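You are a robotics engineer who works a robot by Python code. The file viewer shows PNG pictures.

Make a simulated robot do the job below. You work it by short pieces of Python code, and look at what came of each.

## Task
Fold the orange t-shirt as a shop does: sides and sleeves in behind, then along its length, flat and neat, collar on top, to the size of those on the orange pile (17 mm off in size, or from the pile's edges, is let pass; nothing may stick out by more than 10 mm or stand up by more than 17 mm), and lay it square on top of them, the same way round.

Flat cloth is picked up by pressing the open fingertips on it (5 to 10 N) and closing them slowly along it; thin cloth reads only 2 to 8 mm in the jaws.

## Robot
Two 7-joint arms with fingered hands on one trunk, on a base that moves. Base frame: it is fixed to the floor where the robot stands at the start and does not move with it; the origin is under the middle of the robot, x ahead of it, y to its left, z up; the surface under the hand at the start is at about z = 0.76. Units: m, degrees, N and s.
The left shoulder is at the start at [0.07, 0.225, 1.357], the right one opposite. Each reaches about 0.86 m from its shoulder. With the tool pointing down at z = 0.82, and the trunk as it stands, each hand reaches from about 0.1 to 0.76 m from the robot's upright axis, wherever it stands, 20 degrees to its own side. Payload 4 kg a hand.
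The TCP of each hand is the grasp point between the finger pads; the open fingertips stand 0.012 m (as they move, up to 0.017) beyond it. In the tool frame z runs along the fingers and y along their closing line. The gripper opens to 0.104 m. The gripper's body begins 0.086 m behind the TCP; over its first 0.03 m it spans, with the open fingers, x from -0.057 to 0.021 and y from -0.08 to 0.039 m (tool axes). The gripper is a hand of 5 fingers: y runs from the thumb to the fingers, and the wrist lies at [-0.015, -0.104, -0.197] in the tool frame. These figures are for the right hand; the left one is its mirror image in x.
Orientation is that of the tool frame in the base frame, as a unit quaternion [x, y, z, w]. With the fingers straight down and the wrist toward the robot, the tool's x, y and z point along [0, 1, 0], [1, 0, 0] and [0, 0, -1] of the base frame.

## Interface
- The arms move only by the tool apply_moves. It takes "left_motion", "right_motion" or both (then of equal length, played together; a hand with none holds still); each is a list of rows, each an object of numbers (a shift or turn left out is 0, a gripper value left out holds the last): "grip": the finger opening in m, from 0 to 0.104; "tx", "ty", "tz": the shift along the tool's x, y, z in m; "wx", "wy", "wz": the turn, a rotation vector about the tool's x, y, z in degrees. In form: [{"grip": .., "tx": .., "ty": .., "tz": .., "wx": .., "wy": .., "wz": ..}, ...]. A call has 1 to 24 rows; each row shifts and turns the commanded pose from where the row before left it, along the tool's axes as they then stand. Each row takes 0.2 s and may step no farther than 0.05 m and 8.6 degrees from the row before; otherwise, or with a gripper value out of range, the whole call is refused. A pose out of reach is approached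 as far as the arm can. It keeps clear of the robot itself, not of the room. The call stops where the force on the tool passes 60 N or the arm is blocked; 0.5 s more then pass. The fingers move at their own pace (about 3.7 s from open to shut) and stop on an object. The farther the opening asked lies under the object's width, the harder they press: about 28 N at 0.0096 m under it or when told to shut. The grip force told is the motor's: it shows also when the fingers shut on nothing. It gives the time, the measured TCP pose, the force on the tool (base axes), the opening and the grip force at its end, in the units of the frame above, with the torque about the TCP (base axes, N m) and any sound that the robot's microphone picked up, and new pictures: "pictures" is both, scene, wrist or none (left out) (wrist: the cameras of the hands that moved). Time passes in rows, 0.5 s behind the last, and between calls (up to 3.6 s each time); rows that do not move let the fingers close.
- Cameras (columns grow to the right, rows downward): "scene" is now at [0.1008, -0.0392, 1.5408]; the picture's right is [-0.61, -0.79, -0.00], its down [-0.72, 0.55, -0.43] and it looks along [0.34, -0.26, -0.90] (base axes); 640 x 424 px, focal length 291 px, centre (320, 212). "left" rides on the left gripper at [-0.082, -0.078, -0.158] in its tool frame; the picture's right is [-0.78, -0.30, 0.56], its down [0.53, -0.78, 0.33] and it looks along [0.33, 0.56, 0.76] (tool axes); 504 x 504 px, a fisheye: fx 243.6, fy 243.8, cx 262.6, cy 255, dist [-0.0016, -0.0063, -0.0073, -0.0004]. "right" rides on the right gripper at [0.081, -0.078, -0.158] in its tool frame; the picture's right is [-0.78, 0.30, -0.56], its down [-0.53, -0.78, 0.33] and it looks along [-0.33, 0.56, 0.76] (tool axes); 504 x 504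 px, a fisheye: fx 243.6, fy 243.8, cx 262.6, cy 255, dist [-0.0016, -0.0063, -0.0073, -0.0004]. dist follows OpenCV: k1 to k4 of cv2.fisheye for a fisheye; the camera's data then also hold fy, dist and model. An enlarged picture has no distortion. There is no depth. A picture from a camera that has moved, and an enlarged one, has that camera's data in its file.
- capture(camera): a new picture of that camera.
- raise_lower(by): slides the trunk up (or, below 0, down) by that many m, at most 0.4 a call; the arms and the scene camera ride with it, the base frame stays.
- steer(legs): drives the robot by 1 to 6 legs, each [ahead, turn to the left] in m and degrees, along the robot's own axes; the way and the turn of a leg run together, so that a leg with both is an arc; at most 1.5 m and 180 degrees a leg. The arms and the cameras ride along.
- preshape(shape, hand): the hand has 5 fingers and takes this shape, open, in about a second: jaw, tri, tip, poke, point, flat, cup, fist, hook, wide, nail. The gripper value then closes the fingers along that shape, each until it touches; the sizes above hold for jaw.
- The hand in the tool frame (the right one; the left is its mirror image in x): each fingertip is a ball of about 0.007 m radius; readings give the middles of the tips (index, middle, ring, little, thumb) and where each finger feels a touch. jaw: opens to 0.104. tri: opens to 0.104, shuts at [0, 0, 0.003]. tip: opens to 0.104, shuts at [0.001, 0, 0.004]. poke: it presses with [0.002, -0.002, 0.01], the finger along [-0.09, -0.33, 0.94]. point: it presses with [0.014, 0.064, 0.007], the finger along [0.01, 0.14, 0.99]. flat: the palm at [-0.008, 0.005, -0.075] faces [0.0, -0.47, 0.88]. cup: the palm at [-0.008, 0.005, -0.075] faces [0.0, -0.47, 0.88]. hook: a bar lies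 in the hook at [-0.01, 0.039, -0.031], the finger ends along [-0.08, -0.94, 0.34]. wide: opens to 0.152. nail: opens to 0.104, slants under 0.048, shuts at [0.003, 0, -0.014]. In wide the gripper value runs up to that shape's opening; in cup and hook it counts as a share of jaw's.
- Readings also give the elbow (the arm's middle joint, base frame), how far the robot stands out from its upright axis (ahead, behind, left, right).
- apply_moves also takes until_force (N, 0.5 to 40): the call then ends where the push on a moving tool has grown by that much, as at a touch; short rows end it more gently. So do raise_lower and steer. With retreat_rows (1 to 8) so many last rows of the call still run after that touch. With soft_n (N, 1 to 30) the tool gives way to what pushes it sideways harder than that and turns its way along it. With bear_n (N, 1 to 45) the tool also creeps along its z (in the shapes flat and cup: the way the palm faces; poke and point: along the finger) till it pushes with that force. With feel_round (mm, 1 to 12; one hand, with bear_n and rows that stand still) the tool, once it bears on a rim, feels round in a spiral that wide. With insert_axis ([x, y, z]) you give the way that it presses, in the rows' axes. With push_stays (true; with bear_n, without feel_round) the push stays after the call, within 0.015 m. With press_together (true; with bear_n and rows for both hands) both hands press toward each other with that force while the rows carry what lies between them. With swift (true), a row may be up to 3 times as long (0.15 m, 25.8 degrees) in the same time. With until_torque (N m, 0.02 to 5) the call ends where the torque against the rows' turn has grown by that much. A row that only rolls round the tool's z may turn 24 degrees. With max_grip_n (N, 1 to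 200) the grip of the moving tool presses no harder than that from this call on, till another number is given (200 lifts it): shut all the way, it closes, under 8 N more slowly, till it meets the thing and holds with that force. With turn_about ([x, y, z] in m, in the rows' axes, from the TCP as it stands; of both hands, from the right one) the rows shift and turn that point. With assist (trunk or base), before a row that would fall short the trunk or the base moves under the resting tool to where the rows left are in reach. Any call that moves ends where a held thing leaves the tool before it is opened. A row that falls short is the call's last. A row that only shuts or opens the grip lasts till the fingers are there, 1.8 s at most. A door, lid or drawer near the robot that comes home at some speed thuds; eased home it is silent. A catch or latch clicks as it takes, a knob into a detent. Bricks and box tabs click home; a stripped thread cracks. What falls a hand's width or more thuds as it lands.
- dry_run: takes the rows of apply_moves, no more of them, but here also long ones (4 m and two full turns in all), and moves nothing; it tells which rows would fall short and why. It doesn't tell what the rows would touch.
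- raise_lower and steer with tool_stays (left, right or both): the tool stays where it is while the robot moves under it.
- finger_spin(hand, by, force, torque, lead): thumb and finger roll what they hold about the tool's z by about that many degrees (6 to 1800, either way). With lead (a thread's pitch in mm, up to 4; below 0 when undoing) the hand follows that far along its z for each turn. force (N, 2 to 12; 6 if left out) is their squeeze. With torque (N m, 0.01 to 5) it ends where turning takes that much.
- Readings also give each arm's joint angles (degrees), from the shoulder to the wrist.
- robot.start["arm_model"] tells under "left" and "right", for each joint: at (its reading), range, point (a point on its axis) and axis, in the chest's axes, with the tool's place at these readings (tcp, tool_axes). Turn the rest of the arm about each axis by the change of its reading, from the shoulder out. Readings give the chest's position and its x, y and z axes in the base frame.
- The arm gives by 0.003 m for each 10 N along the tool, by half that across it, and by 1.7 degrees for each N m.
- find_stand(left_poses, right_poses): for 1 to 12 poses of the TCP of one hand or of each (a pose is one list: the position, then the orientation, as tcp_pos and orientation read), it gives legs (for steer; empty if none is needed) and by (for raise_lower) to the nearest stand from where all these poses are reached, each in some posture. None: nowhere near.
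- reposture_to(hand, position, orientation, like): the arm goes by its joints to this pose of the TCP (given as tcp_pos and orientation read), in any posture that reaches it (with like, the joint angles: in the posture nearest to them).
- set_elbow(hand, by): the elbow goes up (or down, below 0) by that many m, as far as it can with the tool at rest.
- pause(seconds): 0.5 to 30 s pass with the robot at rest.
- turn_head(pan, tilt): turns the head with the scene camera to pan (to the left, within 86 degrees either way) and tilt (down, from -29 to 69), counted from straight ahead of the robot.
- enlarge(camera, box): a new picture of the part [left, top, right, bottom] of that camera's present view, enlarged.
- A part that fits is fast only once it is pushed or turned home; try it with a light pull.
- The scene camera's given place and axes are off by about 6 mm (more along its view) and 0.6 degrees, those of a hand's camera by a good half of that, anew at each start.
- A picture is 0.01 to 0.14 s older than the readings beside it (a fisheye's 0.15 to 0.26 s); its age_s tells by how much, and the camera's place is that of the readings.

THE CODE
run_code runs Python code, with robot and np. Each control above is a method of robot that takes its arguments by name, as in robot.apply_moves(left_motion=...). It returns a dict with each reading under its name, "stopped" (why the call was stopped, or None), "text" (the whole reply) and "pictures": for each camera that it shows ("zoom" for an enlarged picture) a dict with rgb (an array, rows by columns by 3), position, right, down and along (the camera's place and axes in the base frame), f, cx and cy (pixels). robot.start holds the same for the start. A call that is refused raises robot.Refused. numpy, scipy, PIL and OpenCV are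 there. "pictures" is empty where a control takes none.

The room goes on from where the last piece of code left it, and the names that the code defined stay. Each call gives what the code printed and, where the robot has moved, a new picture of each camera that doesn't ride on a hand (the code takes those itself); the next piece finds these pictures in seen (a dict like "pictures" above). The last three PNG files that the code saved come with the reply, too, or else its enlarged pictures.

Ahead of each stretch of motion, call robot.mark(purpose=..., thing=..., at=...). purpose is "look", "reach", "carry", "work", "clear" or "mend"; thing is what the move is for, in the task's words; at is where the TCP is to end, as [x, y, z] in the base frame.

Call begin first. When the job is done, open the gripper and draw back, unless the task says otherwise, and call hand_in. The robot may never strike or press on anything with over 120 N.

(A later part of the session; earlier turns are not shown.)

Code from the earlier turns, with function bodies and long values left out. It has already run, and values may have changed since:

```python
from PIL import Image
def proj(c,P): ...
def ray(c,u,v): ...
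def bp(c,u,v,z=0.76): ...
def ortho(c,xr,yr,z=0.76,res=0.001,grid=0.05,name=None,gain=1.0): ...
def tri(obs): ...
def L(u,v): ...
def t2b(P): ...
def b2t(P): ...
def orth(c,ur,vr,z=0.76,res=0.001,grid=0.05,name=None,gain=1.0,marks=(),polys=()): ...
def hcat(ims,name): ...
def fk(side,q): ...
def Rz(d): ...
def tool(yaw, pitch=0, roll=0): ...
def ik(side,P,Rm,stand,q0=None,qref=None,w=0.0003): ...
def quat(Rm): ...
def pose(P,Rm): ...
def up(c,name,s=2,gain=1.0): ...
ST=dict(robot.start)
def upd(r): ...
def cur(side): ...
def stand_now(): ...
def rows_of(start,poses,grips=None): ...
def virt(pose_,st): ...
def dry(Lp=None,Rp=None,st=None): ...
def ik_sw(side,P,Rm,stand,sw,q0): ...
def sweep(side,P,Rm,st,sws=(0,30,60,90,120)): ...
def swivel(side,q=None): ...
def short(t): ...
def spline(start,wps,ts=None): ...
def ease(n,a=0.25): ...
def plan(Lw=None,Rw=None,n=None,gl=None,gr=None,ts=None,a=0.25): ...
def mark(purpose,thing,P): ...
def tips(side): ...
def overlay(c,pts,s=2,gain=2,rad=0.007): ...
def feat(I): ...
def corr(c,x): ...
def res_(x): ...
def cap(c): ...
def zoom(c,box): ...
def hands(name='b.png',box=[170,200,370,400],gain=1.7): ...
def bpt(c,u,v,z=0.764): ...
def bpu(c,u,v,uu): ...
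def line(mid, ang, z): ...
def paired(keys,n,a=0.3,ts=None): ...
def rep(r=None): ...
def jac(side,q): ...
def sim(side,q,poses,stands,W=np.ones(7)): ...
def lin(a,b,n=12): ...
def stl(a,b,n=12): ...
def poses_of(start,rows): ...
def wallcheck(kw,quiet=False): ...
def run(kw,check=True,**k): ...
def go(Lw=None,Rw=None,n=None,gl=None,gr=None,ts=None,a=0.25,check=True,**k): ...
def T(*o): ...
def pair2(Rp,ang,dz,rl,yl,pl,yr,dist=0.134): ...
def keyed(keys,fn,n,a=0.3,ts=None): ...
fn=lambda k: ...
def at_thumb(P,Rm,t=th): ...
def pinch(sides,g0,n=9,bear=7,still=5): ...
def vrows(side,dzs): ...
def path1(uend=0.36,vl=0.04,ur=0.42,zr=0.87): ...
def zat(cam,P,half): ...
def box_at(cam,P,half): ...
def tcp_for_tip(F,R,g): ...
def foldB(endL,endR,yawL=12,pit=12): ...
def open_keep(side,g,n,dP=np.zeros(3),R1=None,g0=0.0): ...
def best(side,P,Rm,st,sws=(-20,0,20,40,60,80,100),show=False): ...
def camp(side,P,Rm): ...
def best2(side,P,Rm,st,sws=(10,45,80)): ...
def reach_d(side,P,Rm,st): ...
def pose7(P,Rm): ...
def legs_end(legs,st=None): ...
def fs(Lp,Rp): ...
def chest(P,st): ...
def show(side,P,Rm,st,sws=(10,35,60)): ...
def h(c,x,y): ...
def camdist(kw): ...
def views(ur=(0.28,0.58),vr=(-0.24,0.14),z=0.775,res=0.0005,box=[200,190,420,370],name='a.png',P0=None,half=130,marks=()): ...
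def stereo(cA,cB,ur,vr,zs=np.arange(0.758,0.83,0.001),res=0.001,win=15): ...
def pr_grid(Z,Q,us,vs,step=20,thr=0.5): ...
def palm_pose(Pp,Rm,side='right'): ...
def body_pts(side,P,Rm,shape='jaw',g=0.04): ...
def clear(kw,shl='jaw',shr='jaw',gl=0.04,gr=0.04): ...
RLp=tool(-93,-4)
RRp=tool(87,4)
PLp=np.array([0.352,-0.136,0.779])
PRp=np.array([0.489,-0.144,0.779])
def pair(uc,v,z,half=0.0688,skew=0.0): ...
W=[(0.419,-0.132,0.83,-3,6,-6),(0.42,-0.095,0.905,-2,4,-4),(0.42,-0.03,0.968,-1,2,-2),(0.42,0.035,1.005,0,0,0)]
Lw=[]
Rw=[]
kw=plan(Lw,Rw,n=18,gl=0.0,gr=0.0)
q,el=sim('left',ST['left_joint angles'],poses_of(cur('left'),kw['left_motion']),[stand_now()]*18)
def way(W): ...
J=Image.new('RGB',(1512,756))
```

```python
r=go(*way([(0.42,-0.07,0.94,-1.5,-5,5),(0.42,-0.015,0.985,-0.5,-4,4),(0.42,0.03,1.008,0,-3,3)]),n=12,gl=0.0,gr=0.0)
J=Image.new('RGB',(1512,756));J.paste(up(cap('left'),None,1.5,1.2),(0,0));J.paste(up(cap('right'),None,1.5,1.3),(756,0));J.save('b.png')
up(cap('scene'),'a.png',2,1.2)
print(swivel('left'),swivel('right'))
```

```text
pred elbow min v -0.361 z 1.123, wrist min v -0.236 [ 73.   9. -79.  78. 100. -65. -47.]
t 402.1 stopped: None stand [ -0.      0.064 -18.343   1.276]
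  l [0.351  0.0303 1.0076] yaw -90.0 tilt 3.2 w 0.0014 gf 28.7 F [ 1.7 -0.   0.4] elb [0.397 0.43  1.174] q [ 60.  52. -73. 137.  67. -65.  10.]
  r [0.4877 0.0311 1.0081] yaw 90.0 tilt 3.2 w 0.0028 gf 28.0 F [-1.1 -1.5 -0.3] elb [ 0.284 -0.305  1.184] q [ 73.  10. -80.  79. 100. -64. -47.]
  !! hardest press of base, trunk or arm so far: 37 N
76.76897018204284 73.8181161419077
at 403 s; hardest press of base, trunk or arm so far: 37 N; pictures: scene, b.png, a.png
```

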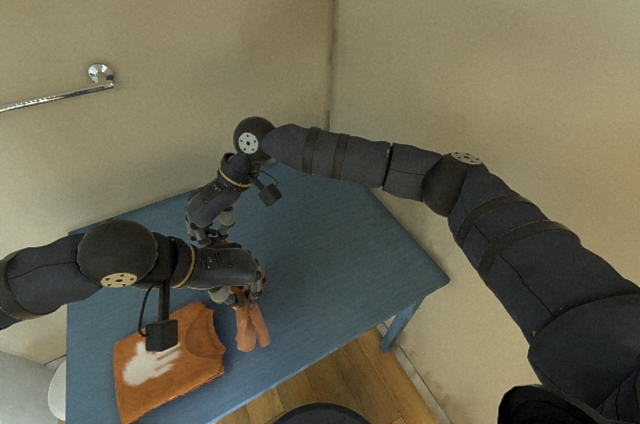

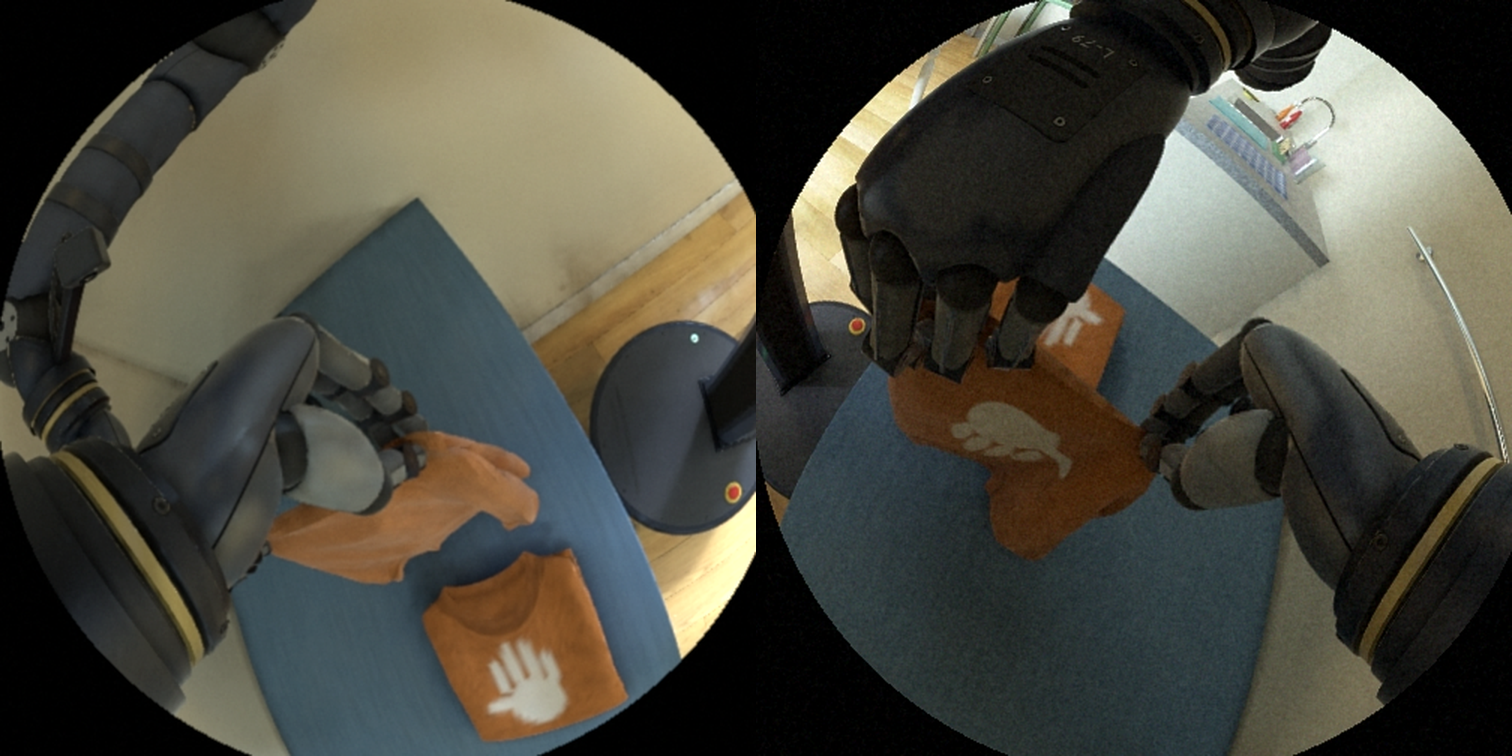

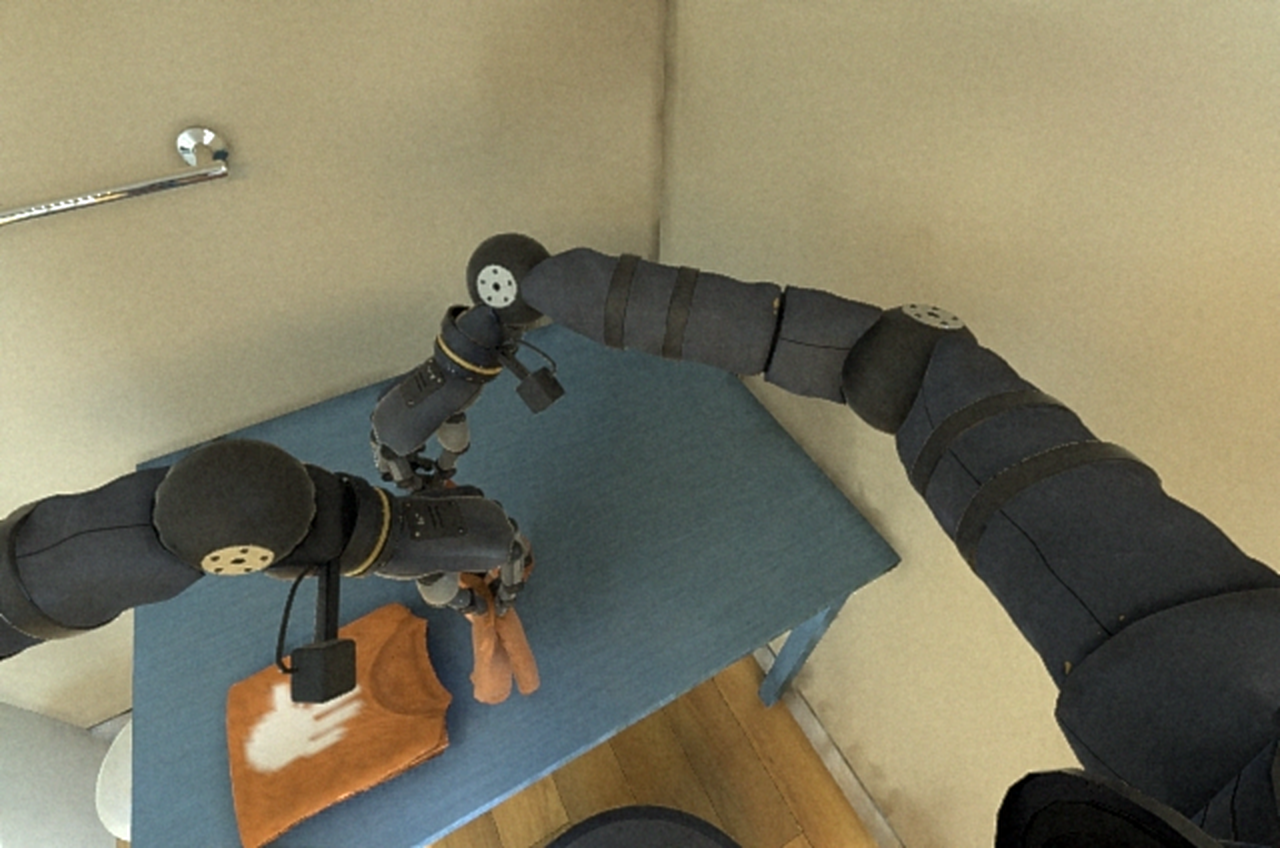

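```python
P0=np.array([0.42,0.03,0.88])
zl=zat('left',P0,95);zr=zat('right',P0,105);zs_=zoom('scene',[205,275,325,360])
up(zl,'a.png',2,1.3);up(zr,'b.png',2,2.0);up(zs_,'c.png',2,1.2)
```

```text
at 404 s; hardest press of base, trunk or arm so far: 37 N; pictures: a.png, b.png, c.png
```

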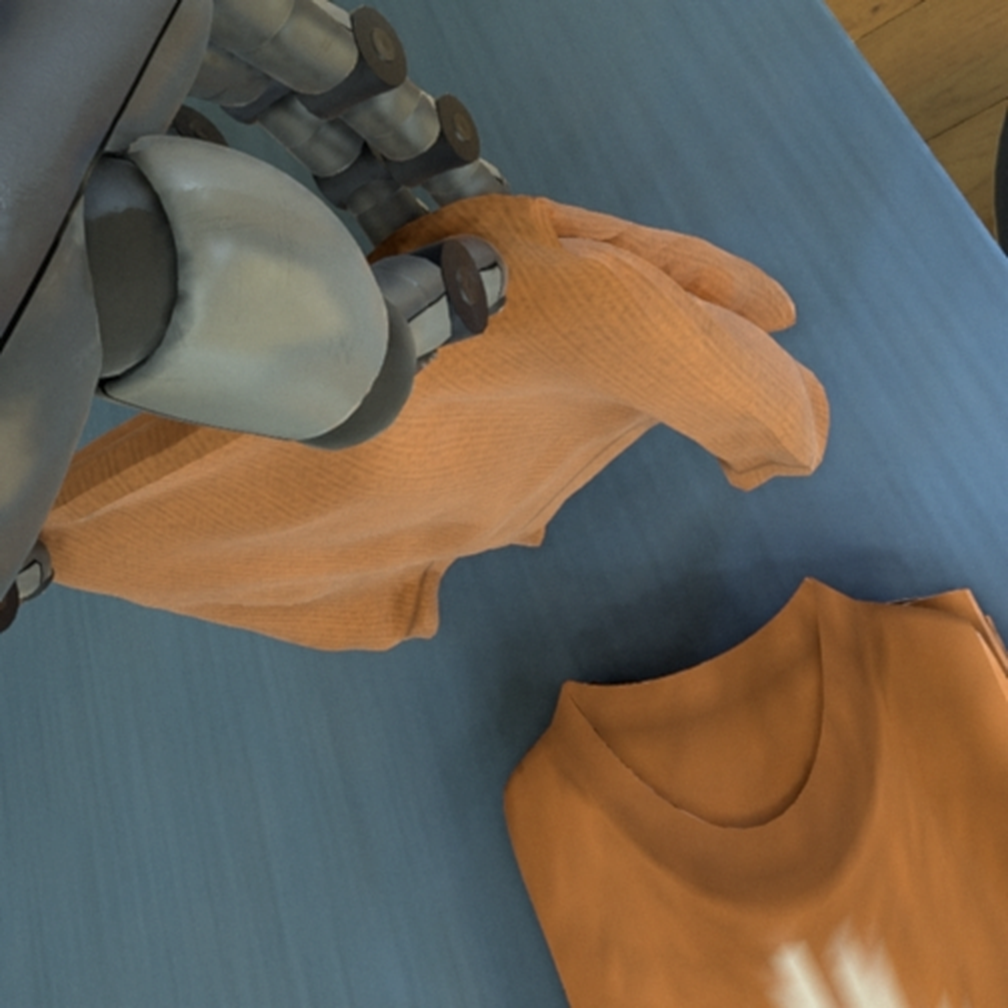

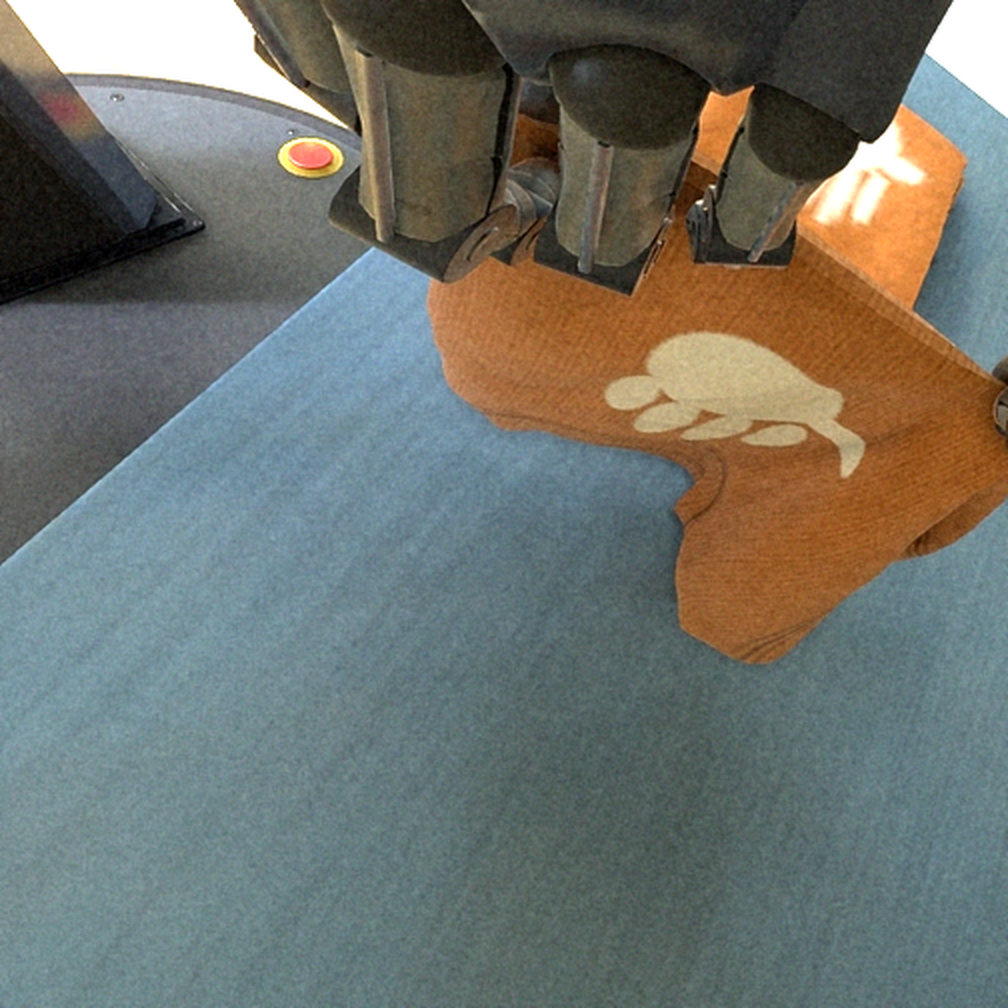

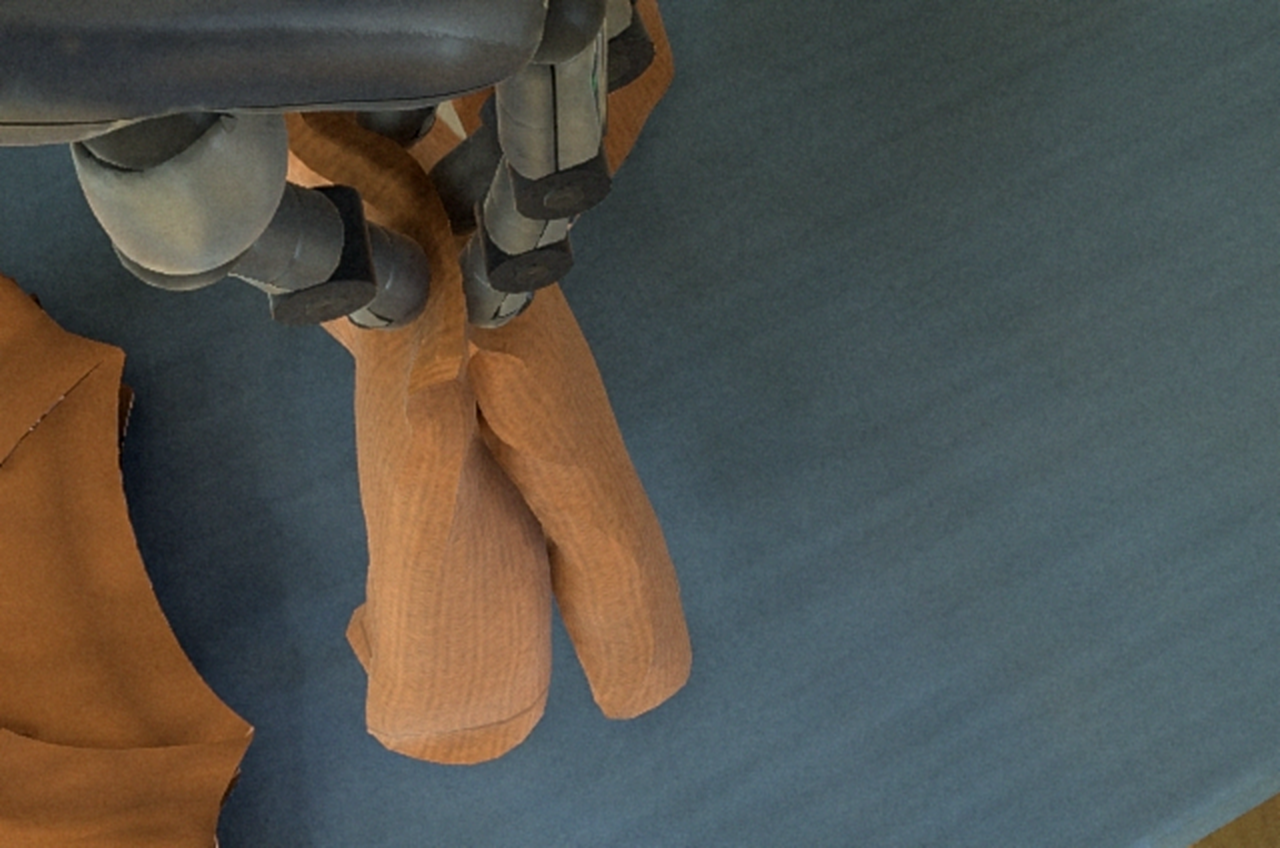

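```python
r=robot.steer(legs=[[0,32]],tool_stays='both');rep(r)
c=cap('scene');up(c,'a.png',2,1.1)
zl=zat('left',np.array([0.42,0.2,0.8]),95);up(zl,'b.png',2,1.3)
print(swivel('left'),swivel('right'))
```

```text
t 409.5 stopped: None stand [-0.     0.064 13.475  1.276]
  l [0.3517 0.0288 1.0076] yaw -90.3 tilt 3.1 w 0.0014 gf 27.4 F [-0.1  2.1  0. ] elb [0.297 0.419 1.154] q [ 67.  12. -80. 110.  77. -68. -11.]
  r [0.4886 0.0289 1.0079] yaw 89.8 tilt 3.1 w 0.0028 gf 28.3 F [-1.3  1.  -0.7] elb [ 0.356 -0.359  1.205] q [ 66.  58. -75. 111.  96. -54. -31.]
  !! hardest press of base, trunk or arm so far: 37 N
69.4095403397326 83.05411762326791
at 410 s; hardest press of base, trunk or arm so far: 37 N; pictures: scene, a.png, b.png
```

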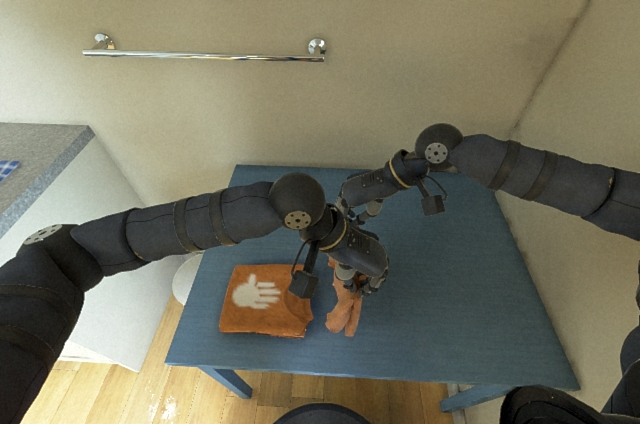

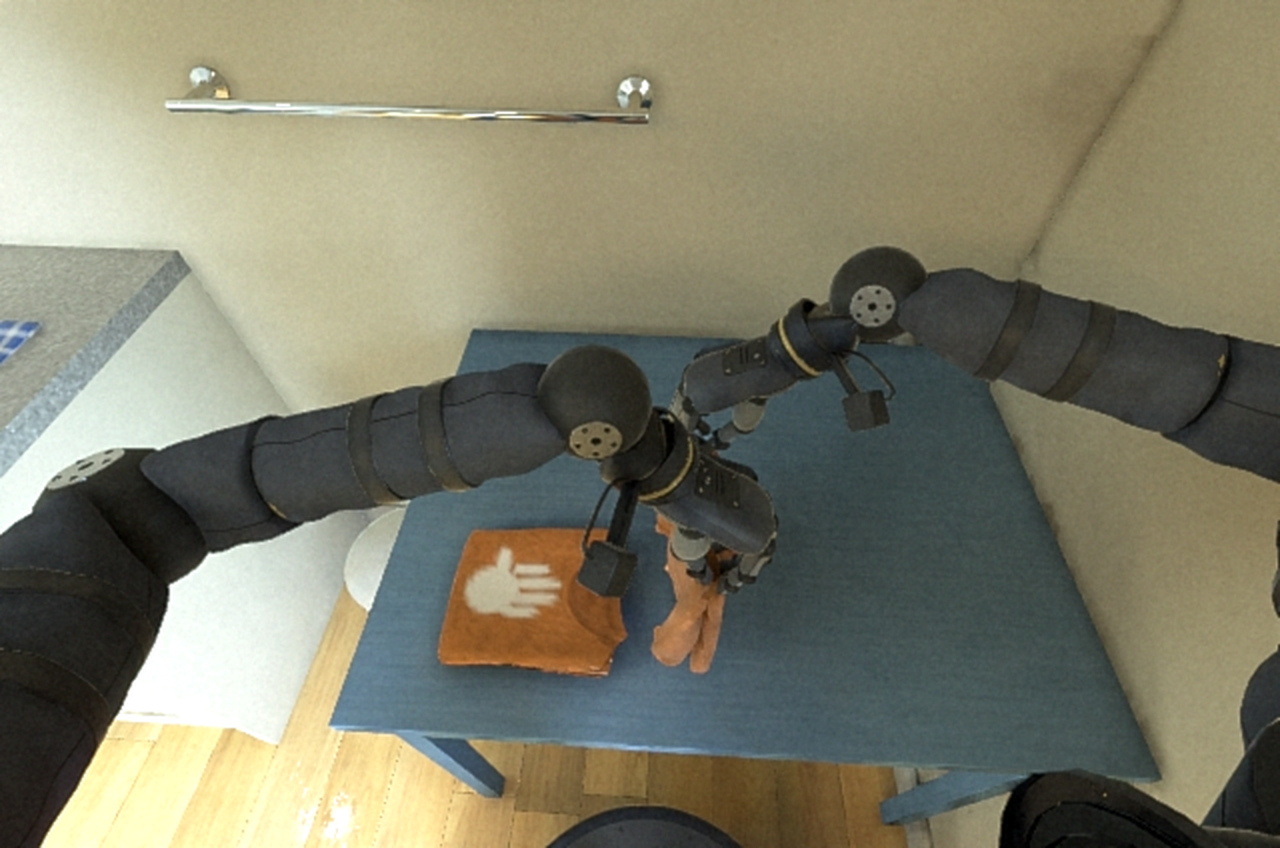

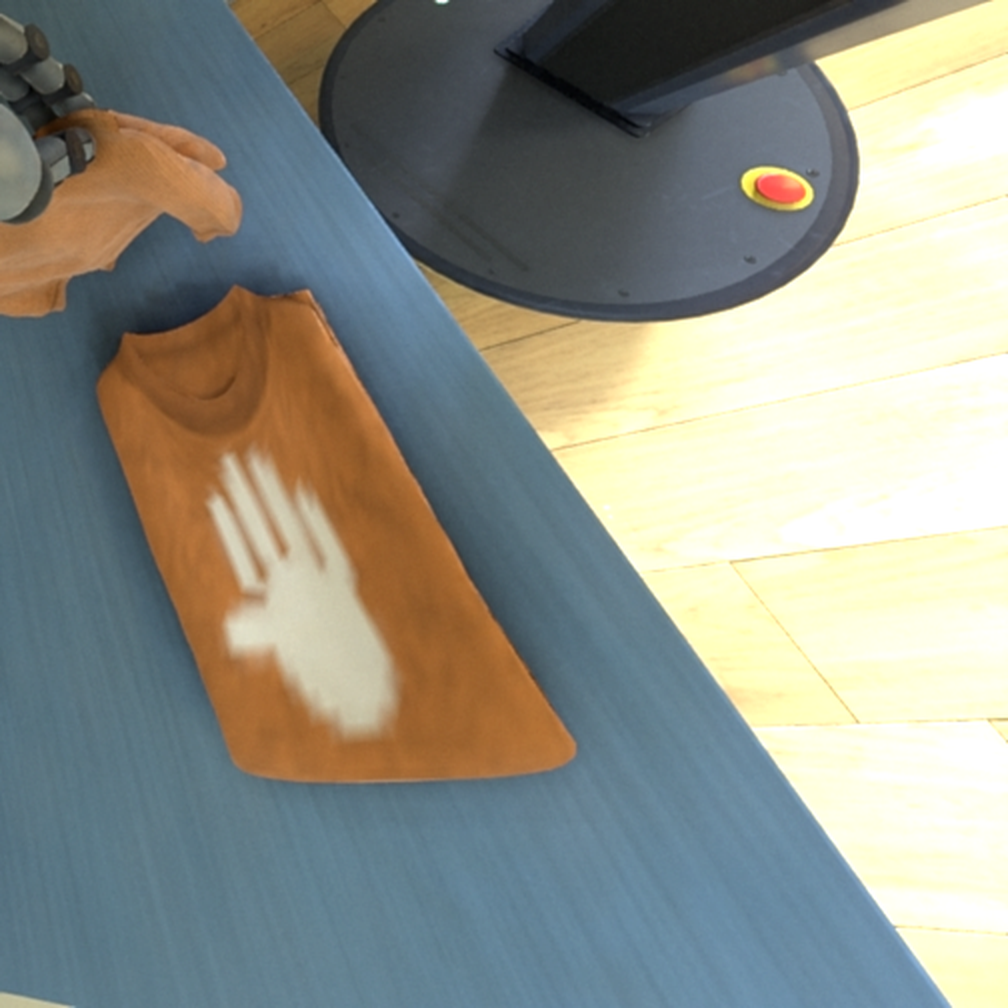

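```python
zs_=zoom('scene',[205,255,335,345]);zl=zat('left',np.array([0.42,0.2,0.8]),80)
PILE_S,PILE_L=zs_,zl
Z,Q,us,vs=stereo(zs_,zl,(0.32,0.52),(0.09,0.35));pr_grid(Z,Q,us,vs,step=16,thr=0.55)
Is=[orth(c,(0.30,0.54),(0.08,0.36),z=0.80,res=0.0004,grid=0.02,gain=g) for c,g in((zs_,1.0),(zl,1.2))]
I=Image.new('RGB',(Is[0].width*2,Is[0].height));I.paste(Is[0],(0,0));I.paste(Is[1],(Is[0].width,0));I.save('a.png')
up(zs_,'b.png',2,1.0)
zp=zoom('scene',[290,240,410,350]);up(zp,'c.png',2,1.0)
```

```text
u\v  0.34  0.33  0.31  0.29  0.28  0.26  0.25  0.23  0.21  0.20  0.18  0.17  0.15  0.13  0.12  0.10
 0.512     .    -1     .     .    69     .    53    13     .     .     .     .     .     .     .     .
 0.496    44     .     .    52    54    57    59    61    63    64    66     .    63     .     .     .
 0.480    48    56    59    69    69    69    69    69    69    69    69     .     .     .     .     .
 0.464     .    54    54    58    63    59    -2    67    57    63     .     .     .     .     .     .
 0.448     .    51    52    55    60    62    65    69    69    68     .     .     .     .     .     .
 0.432     .    50    53    50    52    62    -2    -2     8    69     .     .     .     .     .     .
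 0.416     .    51    54    53    65    40     4    14    19    40    67     .     .     .     .     .
 0.400     .    50    52    49    20    39    11    27    32    50    65    69     .     .     .     .
 0.384     .    50    49    46    20    36    18    31    43    49    63    56    69     .     .     .
 0.368     .    50    52    49     .    46    37    42    37    33    39    46    42    37    -2    69
 0.352     .    49    50    50    47    41     .     .    39    32    38    32    41     .     .     .
 0.336     .    49    23    20    21    27    25    21    24    16    16    35    47     .     .     .
at 410 s; hardest press of base, trunk or arm so far: 37 N; pictures: a.png, b.png, c.png
```

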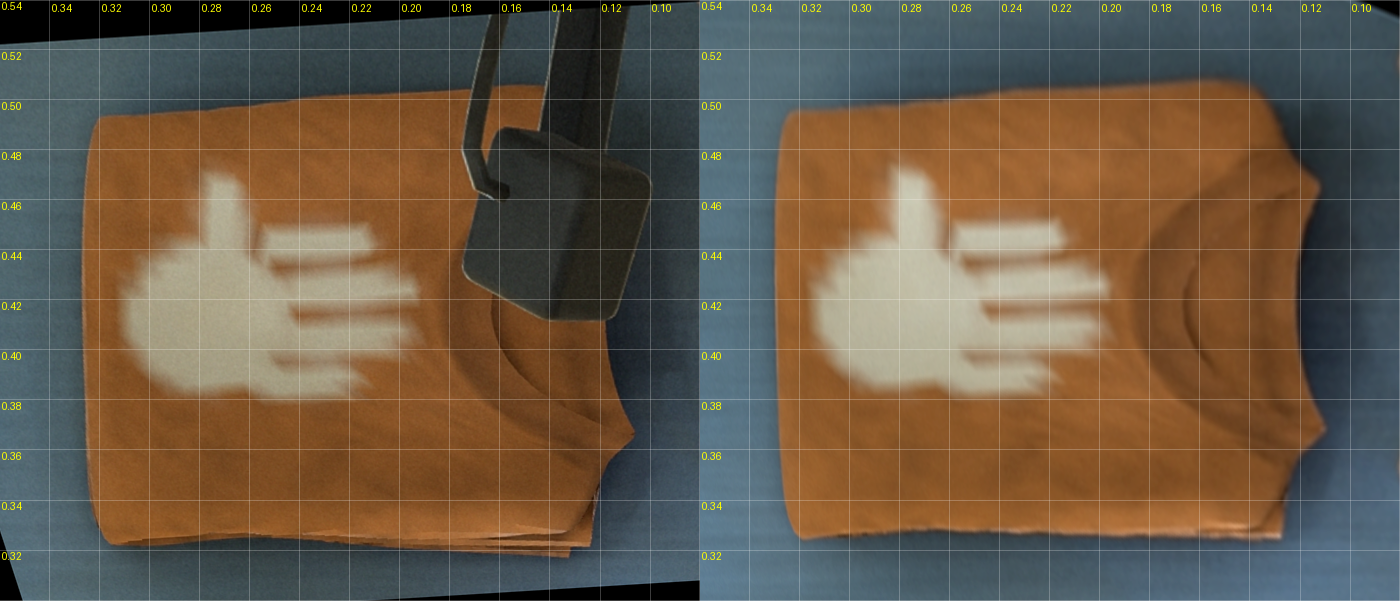

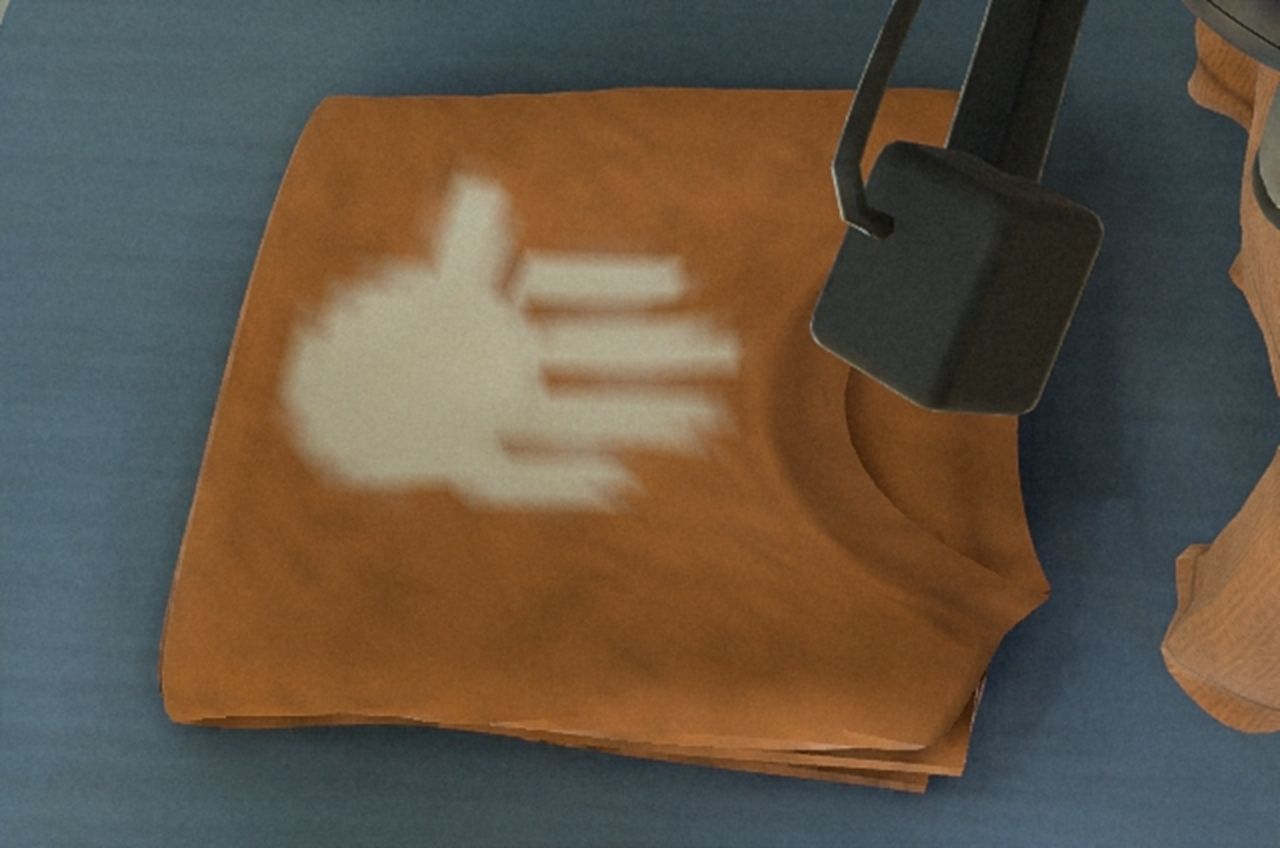

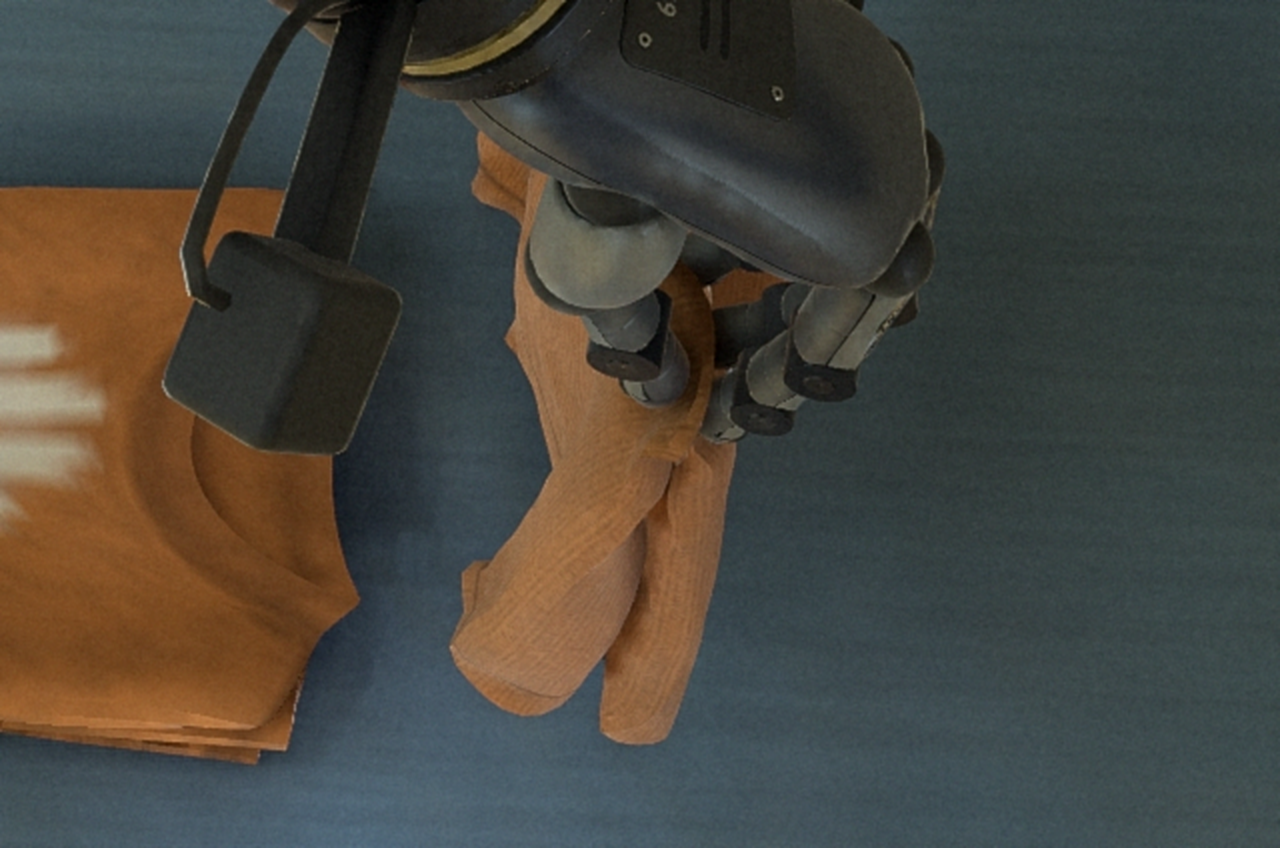

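```python
W=[(0.417,0.065,0.972,0,0,0),(0.415,0.115,0.943,0,5,-4),(0.414,0.175,0.917,0,11,-9),(0.413,0.23,0.887,0,16,-13),(0.413,0.268,0.86,0,20,-16)]
kw=plan(*way(W),n=20,gl=0.0,gr=0.0);print(robot.dry_run(**kw)['text'][:300]);print(wallcheck(kw));print(clear(kw,gl=0,gr=0))
q,el=sim('left',ST['left_joint angles'],poses_of(cur('left'),kw['left_motion']),[stand_now()]*20);print(np.round(q),np.round(el[-1],2))
a,b=pair(0.413,0.312,0.825)
show('right',b,tool(90,-16),stand_now(),(50,80));show('left',a,tool(-90,22),stand_now(),(50,80))
```

```text
every row is in reach
left fingertips at the last pose, as now bent (base frame): [[0.404, 0.129, 0.858], [0.421, 0.121, 0.859], [0.44, 0.122, 0.861], [0.455, 0.121, 0.873], [0.416, 0.141, 0.856]]
right fingertips at the last pose, as now bent (base frame): [[0.545, 0.099, 0.853], [0.556, 0.092, 0.8
  pred elbow min v -0.358 z 1.142, wrist min v -0.084 [ 66.   4. -90.  66.  73. -59. -14.]
True
[0.051 0.051 0.051 0.052 0.052 0.052 0.052 0.053 0.053 0.053 0.054 0.054 0.054 0.054 0.055 0.055 0.055 0.056 0.056 0.056]
[ 38.  51. -68.  97. 117. -56. -88.] [0.1  0.57 1.11]
right [0.482 0.312 0.825] [-0.    0.06 13.48  1.28] d 0.601 wrist [0.5  0.27 1.04] in chest [ 0.53  0.08 -0.23]
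     50 [ 53.  -9. -68.  48.  54. -65. -27.] e 0.000 [ 0.36 -0.01  1.09] [ 0.33 -0.15 -0.19] m 14
     80 [ 65.  -7. -94.  48.  79. -54. -21.] e 0.000 [ 0.39 -0.01  1.14] [ 0.36 -0.16 -0.14] m 16
left [0.344 0.312 0.825] [-0.    0.06 13.48  1.28] d 0.497 wrist [0.36 0.48 0.97] in chest [ 0.45  0.32 -0.31]
     50 [ 13.  35. -25.  86.  96. -84. -92.] e 0.000 [0.05 0.49 1.01] [ 0.15  0.41 -0.26] m 31
     80 [ 31.  49. -60.  86. 120. -64. -99.] e 0.000 [0.08 0.56 1.09] [ 0.2   0.46 -0.19] m 44
at 410 s; hardest press of base, trunk or arm so far: 37 N; pictures: scene
```

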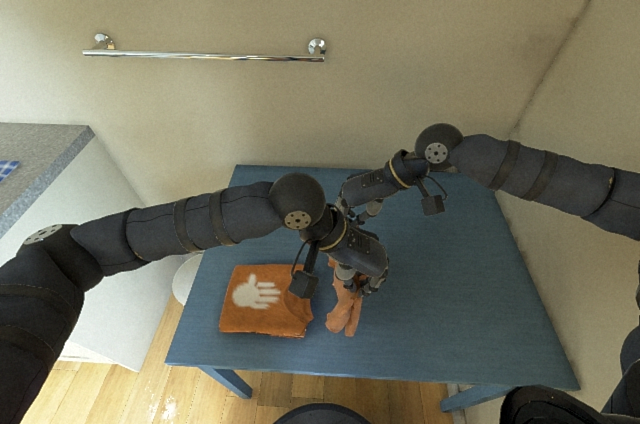

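```python
mark('carry','folded orange t-shirt, laid on the pile',np.array([0.482,0.312,0.825]))
r=go(*way(W[:3]),n=14,gl=0.0,gr=0.0)
P0=np.array([0.42,0.12,0.83])
J=Image.new('RGB',(1512,756));J.paste(up(zat('left',P0,110),None,1.5,1.3),(0,0));J.paste(up(zat('right',P0,110),None,1.5,1.6),(756,0));J.save('b.png')
up(zoom('scene',[205,235,385,355]),'a.png',2,1.1)
```

```text
pred elbow min v -0.358 z 1.161, wrist min v -0.084 [ 67.  26. -86.  92.  75. -58. -12.]
t 413.1 stopped: None stand [-0.001  0.064 13.447  1.277]
  l [0.3454 0.175  0.9168] yaw -90.4 tilt 10.8 w 0.0014 gf 28.0 F [0.2 1.7 1.4] elb [0.159 0.549 1.115] q [ 50.  43. -75. 112.  93. -52. -51.]
  r [0.4819 0.1751 0.9171] yaw 90.0 tilt 9.1 w 0.0028 gf 27.9 F [-0.6 -2.5  0.4] elb [ 0.423 -0.197  1.16 ] q [ 67.  26. -85.  92.  75. -58. -12.]
  !! hardest press of base, trunk or arm so far: 37 N
at 414 s; hardest press of base, trunk or arm so far: 37 N; pictures: scene, b.png, a.png
```

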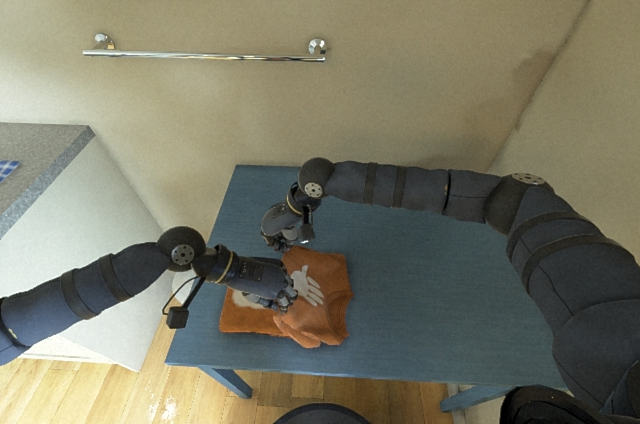

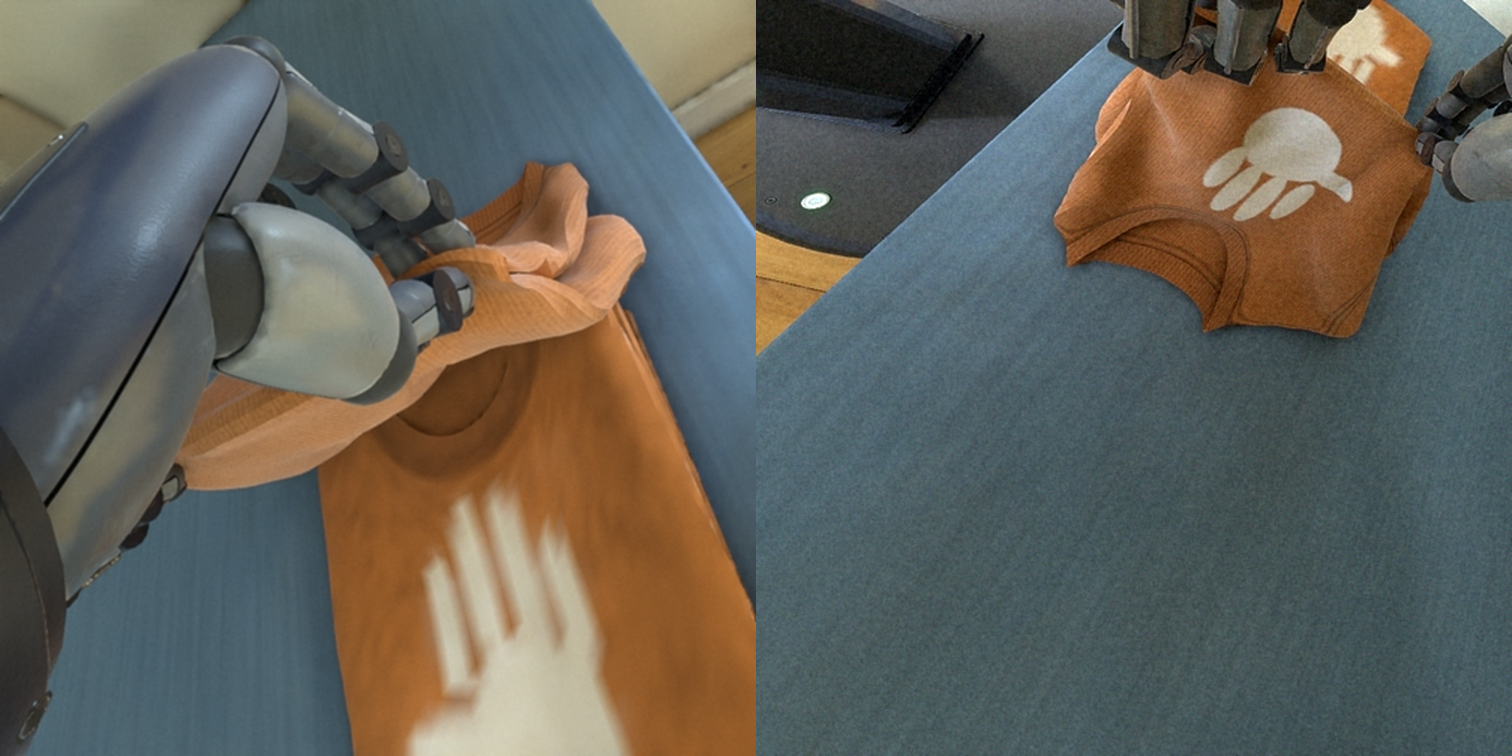

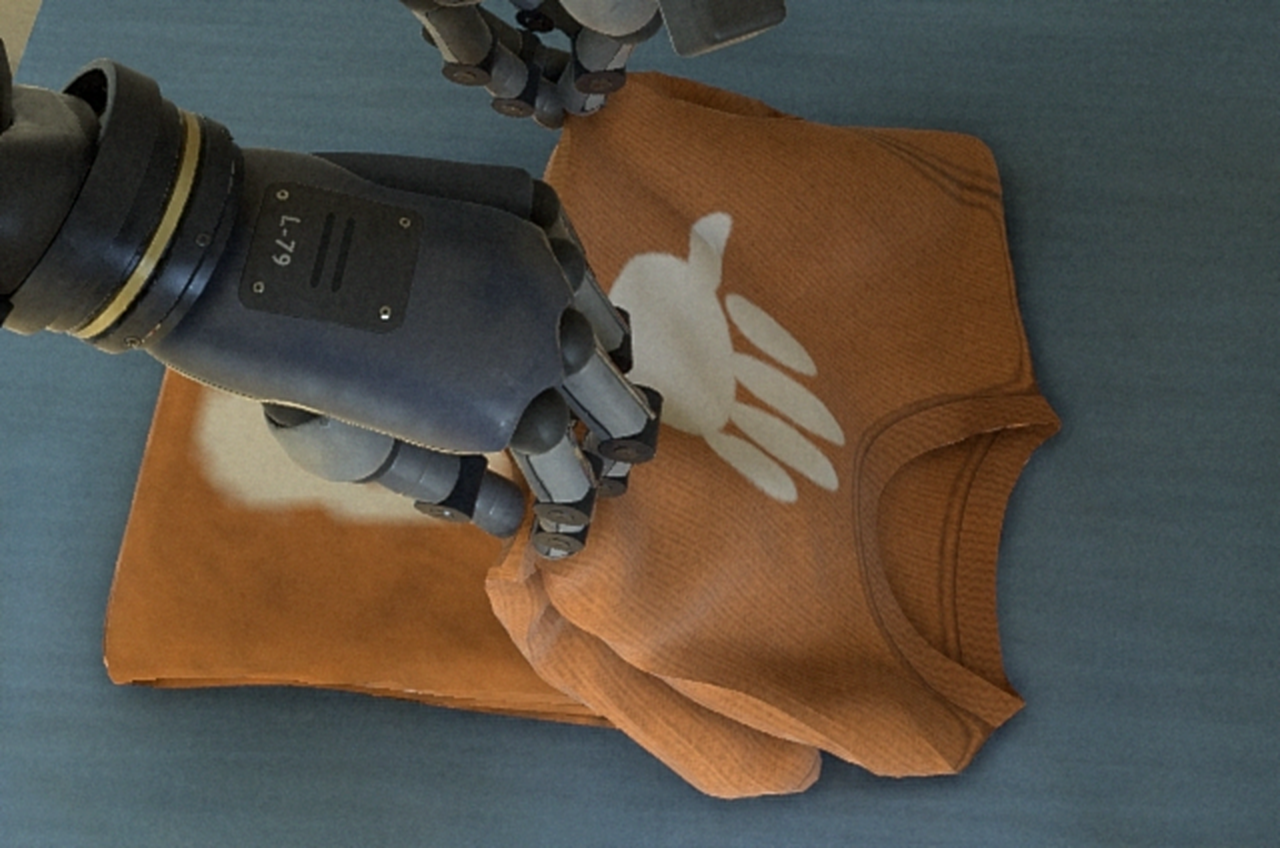

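```python
zs_=zoom('scene',[205,235,385,355]);zr=zat('right',np.array([0.42,0.10,0.82]),100);zl=zat('left',P0,110)
Z,Q,us,vs=stereo(zs_,zr,(0.28,0.56),(0.0,0.2),zs=np.arange(0.758,0.93,0.001));pr_grid(Z,Q,us,vs,step=16,thr=0.5)
Is=[orth(c,(0.26,0.58),(-0.02,0.26),z=0.785,res=0.0005,grid=0.02,gain=g) for c,g in((zs_,1.0),(zr,1.6))]
I=Image.new('RGB',(Is[0].width*2,Is[0].height));I.paste(Is[0],(0,0));I.paste(Is[1],(Is[0].width,0));I.save('a.png')
up(zr,'b.png',2,1.6)
```

```text
u\v  0.19  0.18  0.16  0.14  0.13  0.11  0.10  0.08  0.06  0.05  0.03  0.02
 0.552     .   138   147    64     .    48     .    37    34    27    16     .
 0.536     .   162   163    85     .    68    63    47    43    20    14     9
 0.520     .     .   170   103    95    78     .     .    53    26     8     4
 0.504   152     .     .   114   107     .     .     .     .     .     8     5
 0.488   160     .   164     .     .     .     .    48     .     .     8     5
 0.472   164   152   161   104   101    88     .     .     .     .     6     6
 0.456     .     .   117   111    96    71    52     .    13     8     6     5
 0.440     .     .   122   112    82    71    57     .    14     5     5     5
 0.424     .     .   140     .    79    71    56    41    54     5     5     2
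 0.408     .     .     .   165    84   117   108    46    16     3     4     2
 0.392     .     .    61   132    92   148    63     .     4     2     1    -1
 0.376   103     .     .     .    93    81    67    19     9     3     2     0
 0.360    51     .     .     .     .    58    39    24    12     6     6     3
 0.344    51     .     .     .    77     .    38    27     .     9     6     5
 0.328     .    57     .   111     .    60   134     .    15    11     4     2
 0.312     .     .     .     .     .    12   154    94    87    49     .     .
 0.296     .     .     .    93     7    74    54    56    57    58    60    26
at 414 s; hardest press of base, trunk or arm so far: 37 N; pictures: a.png, b.png
```

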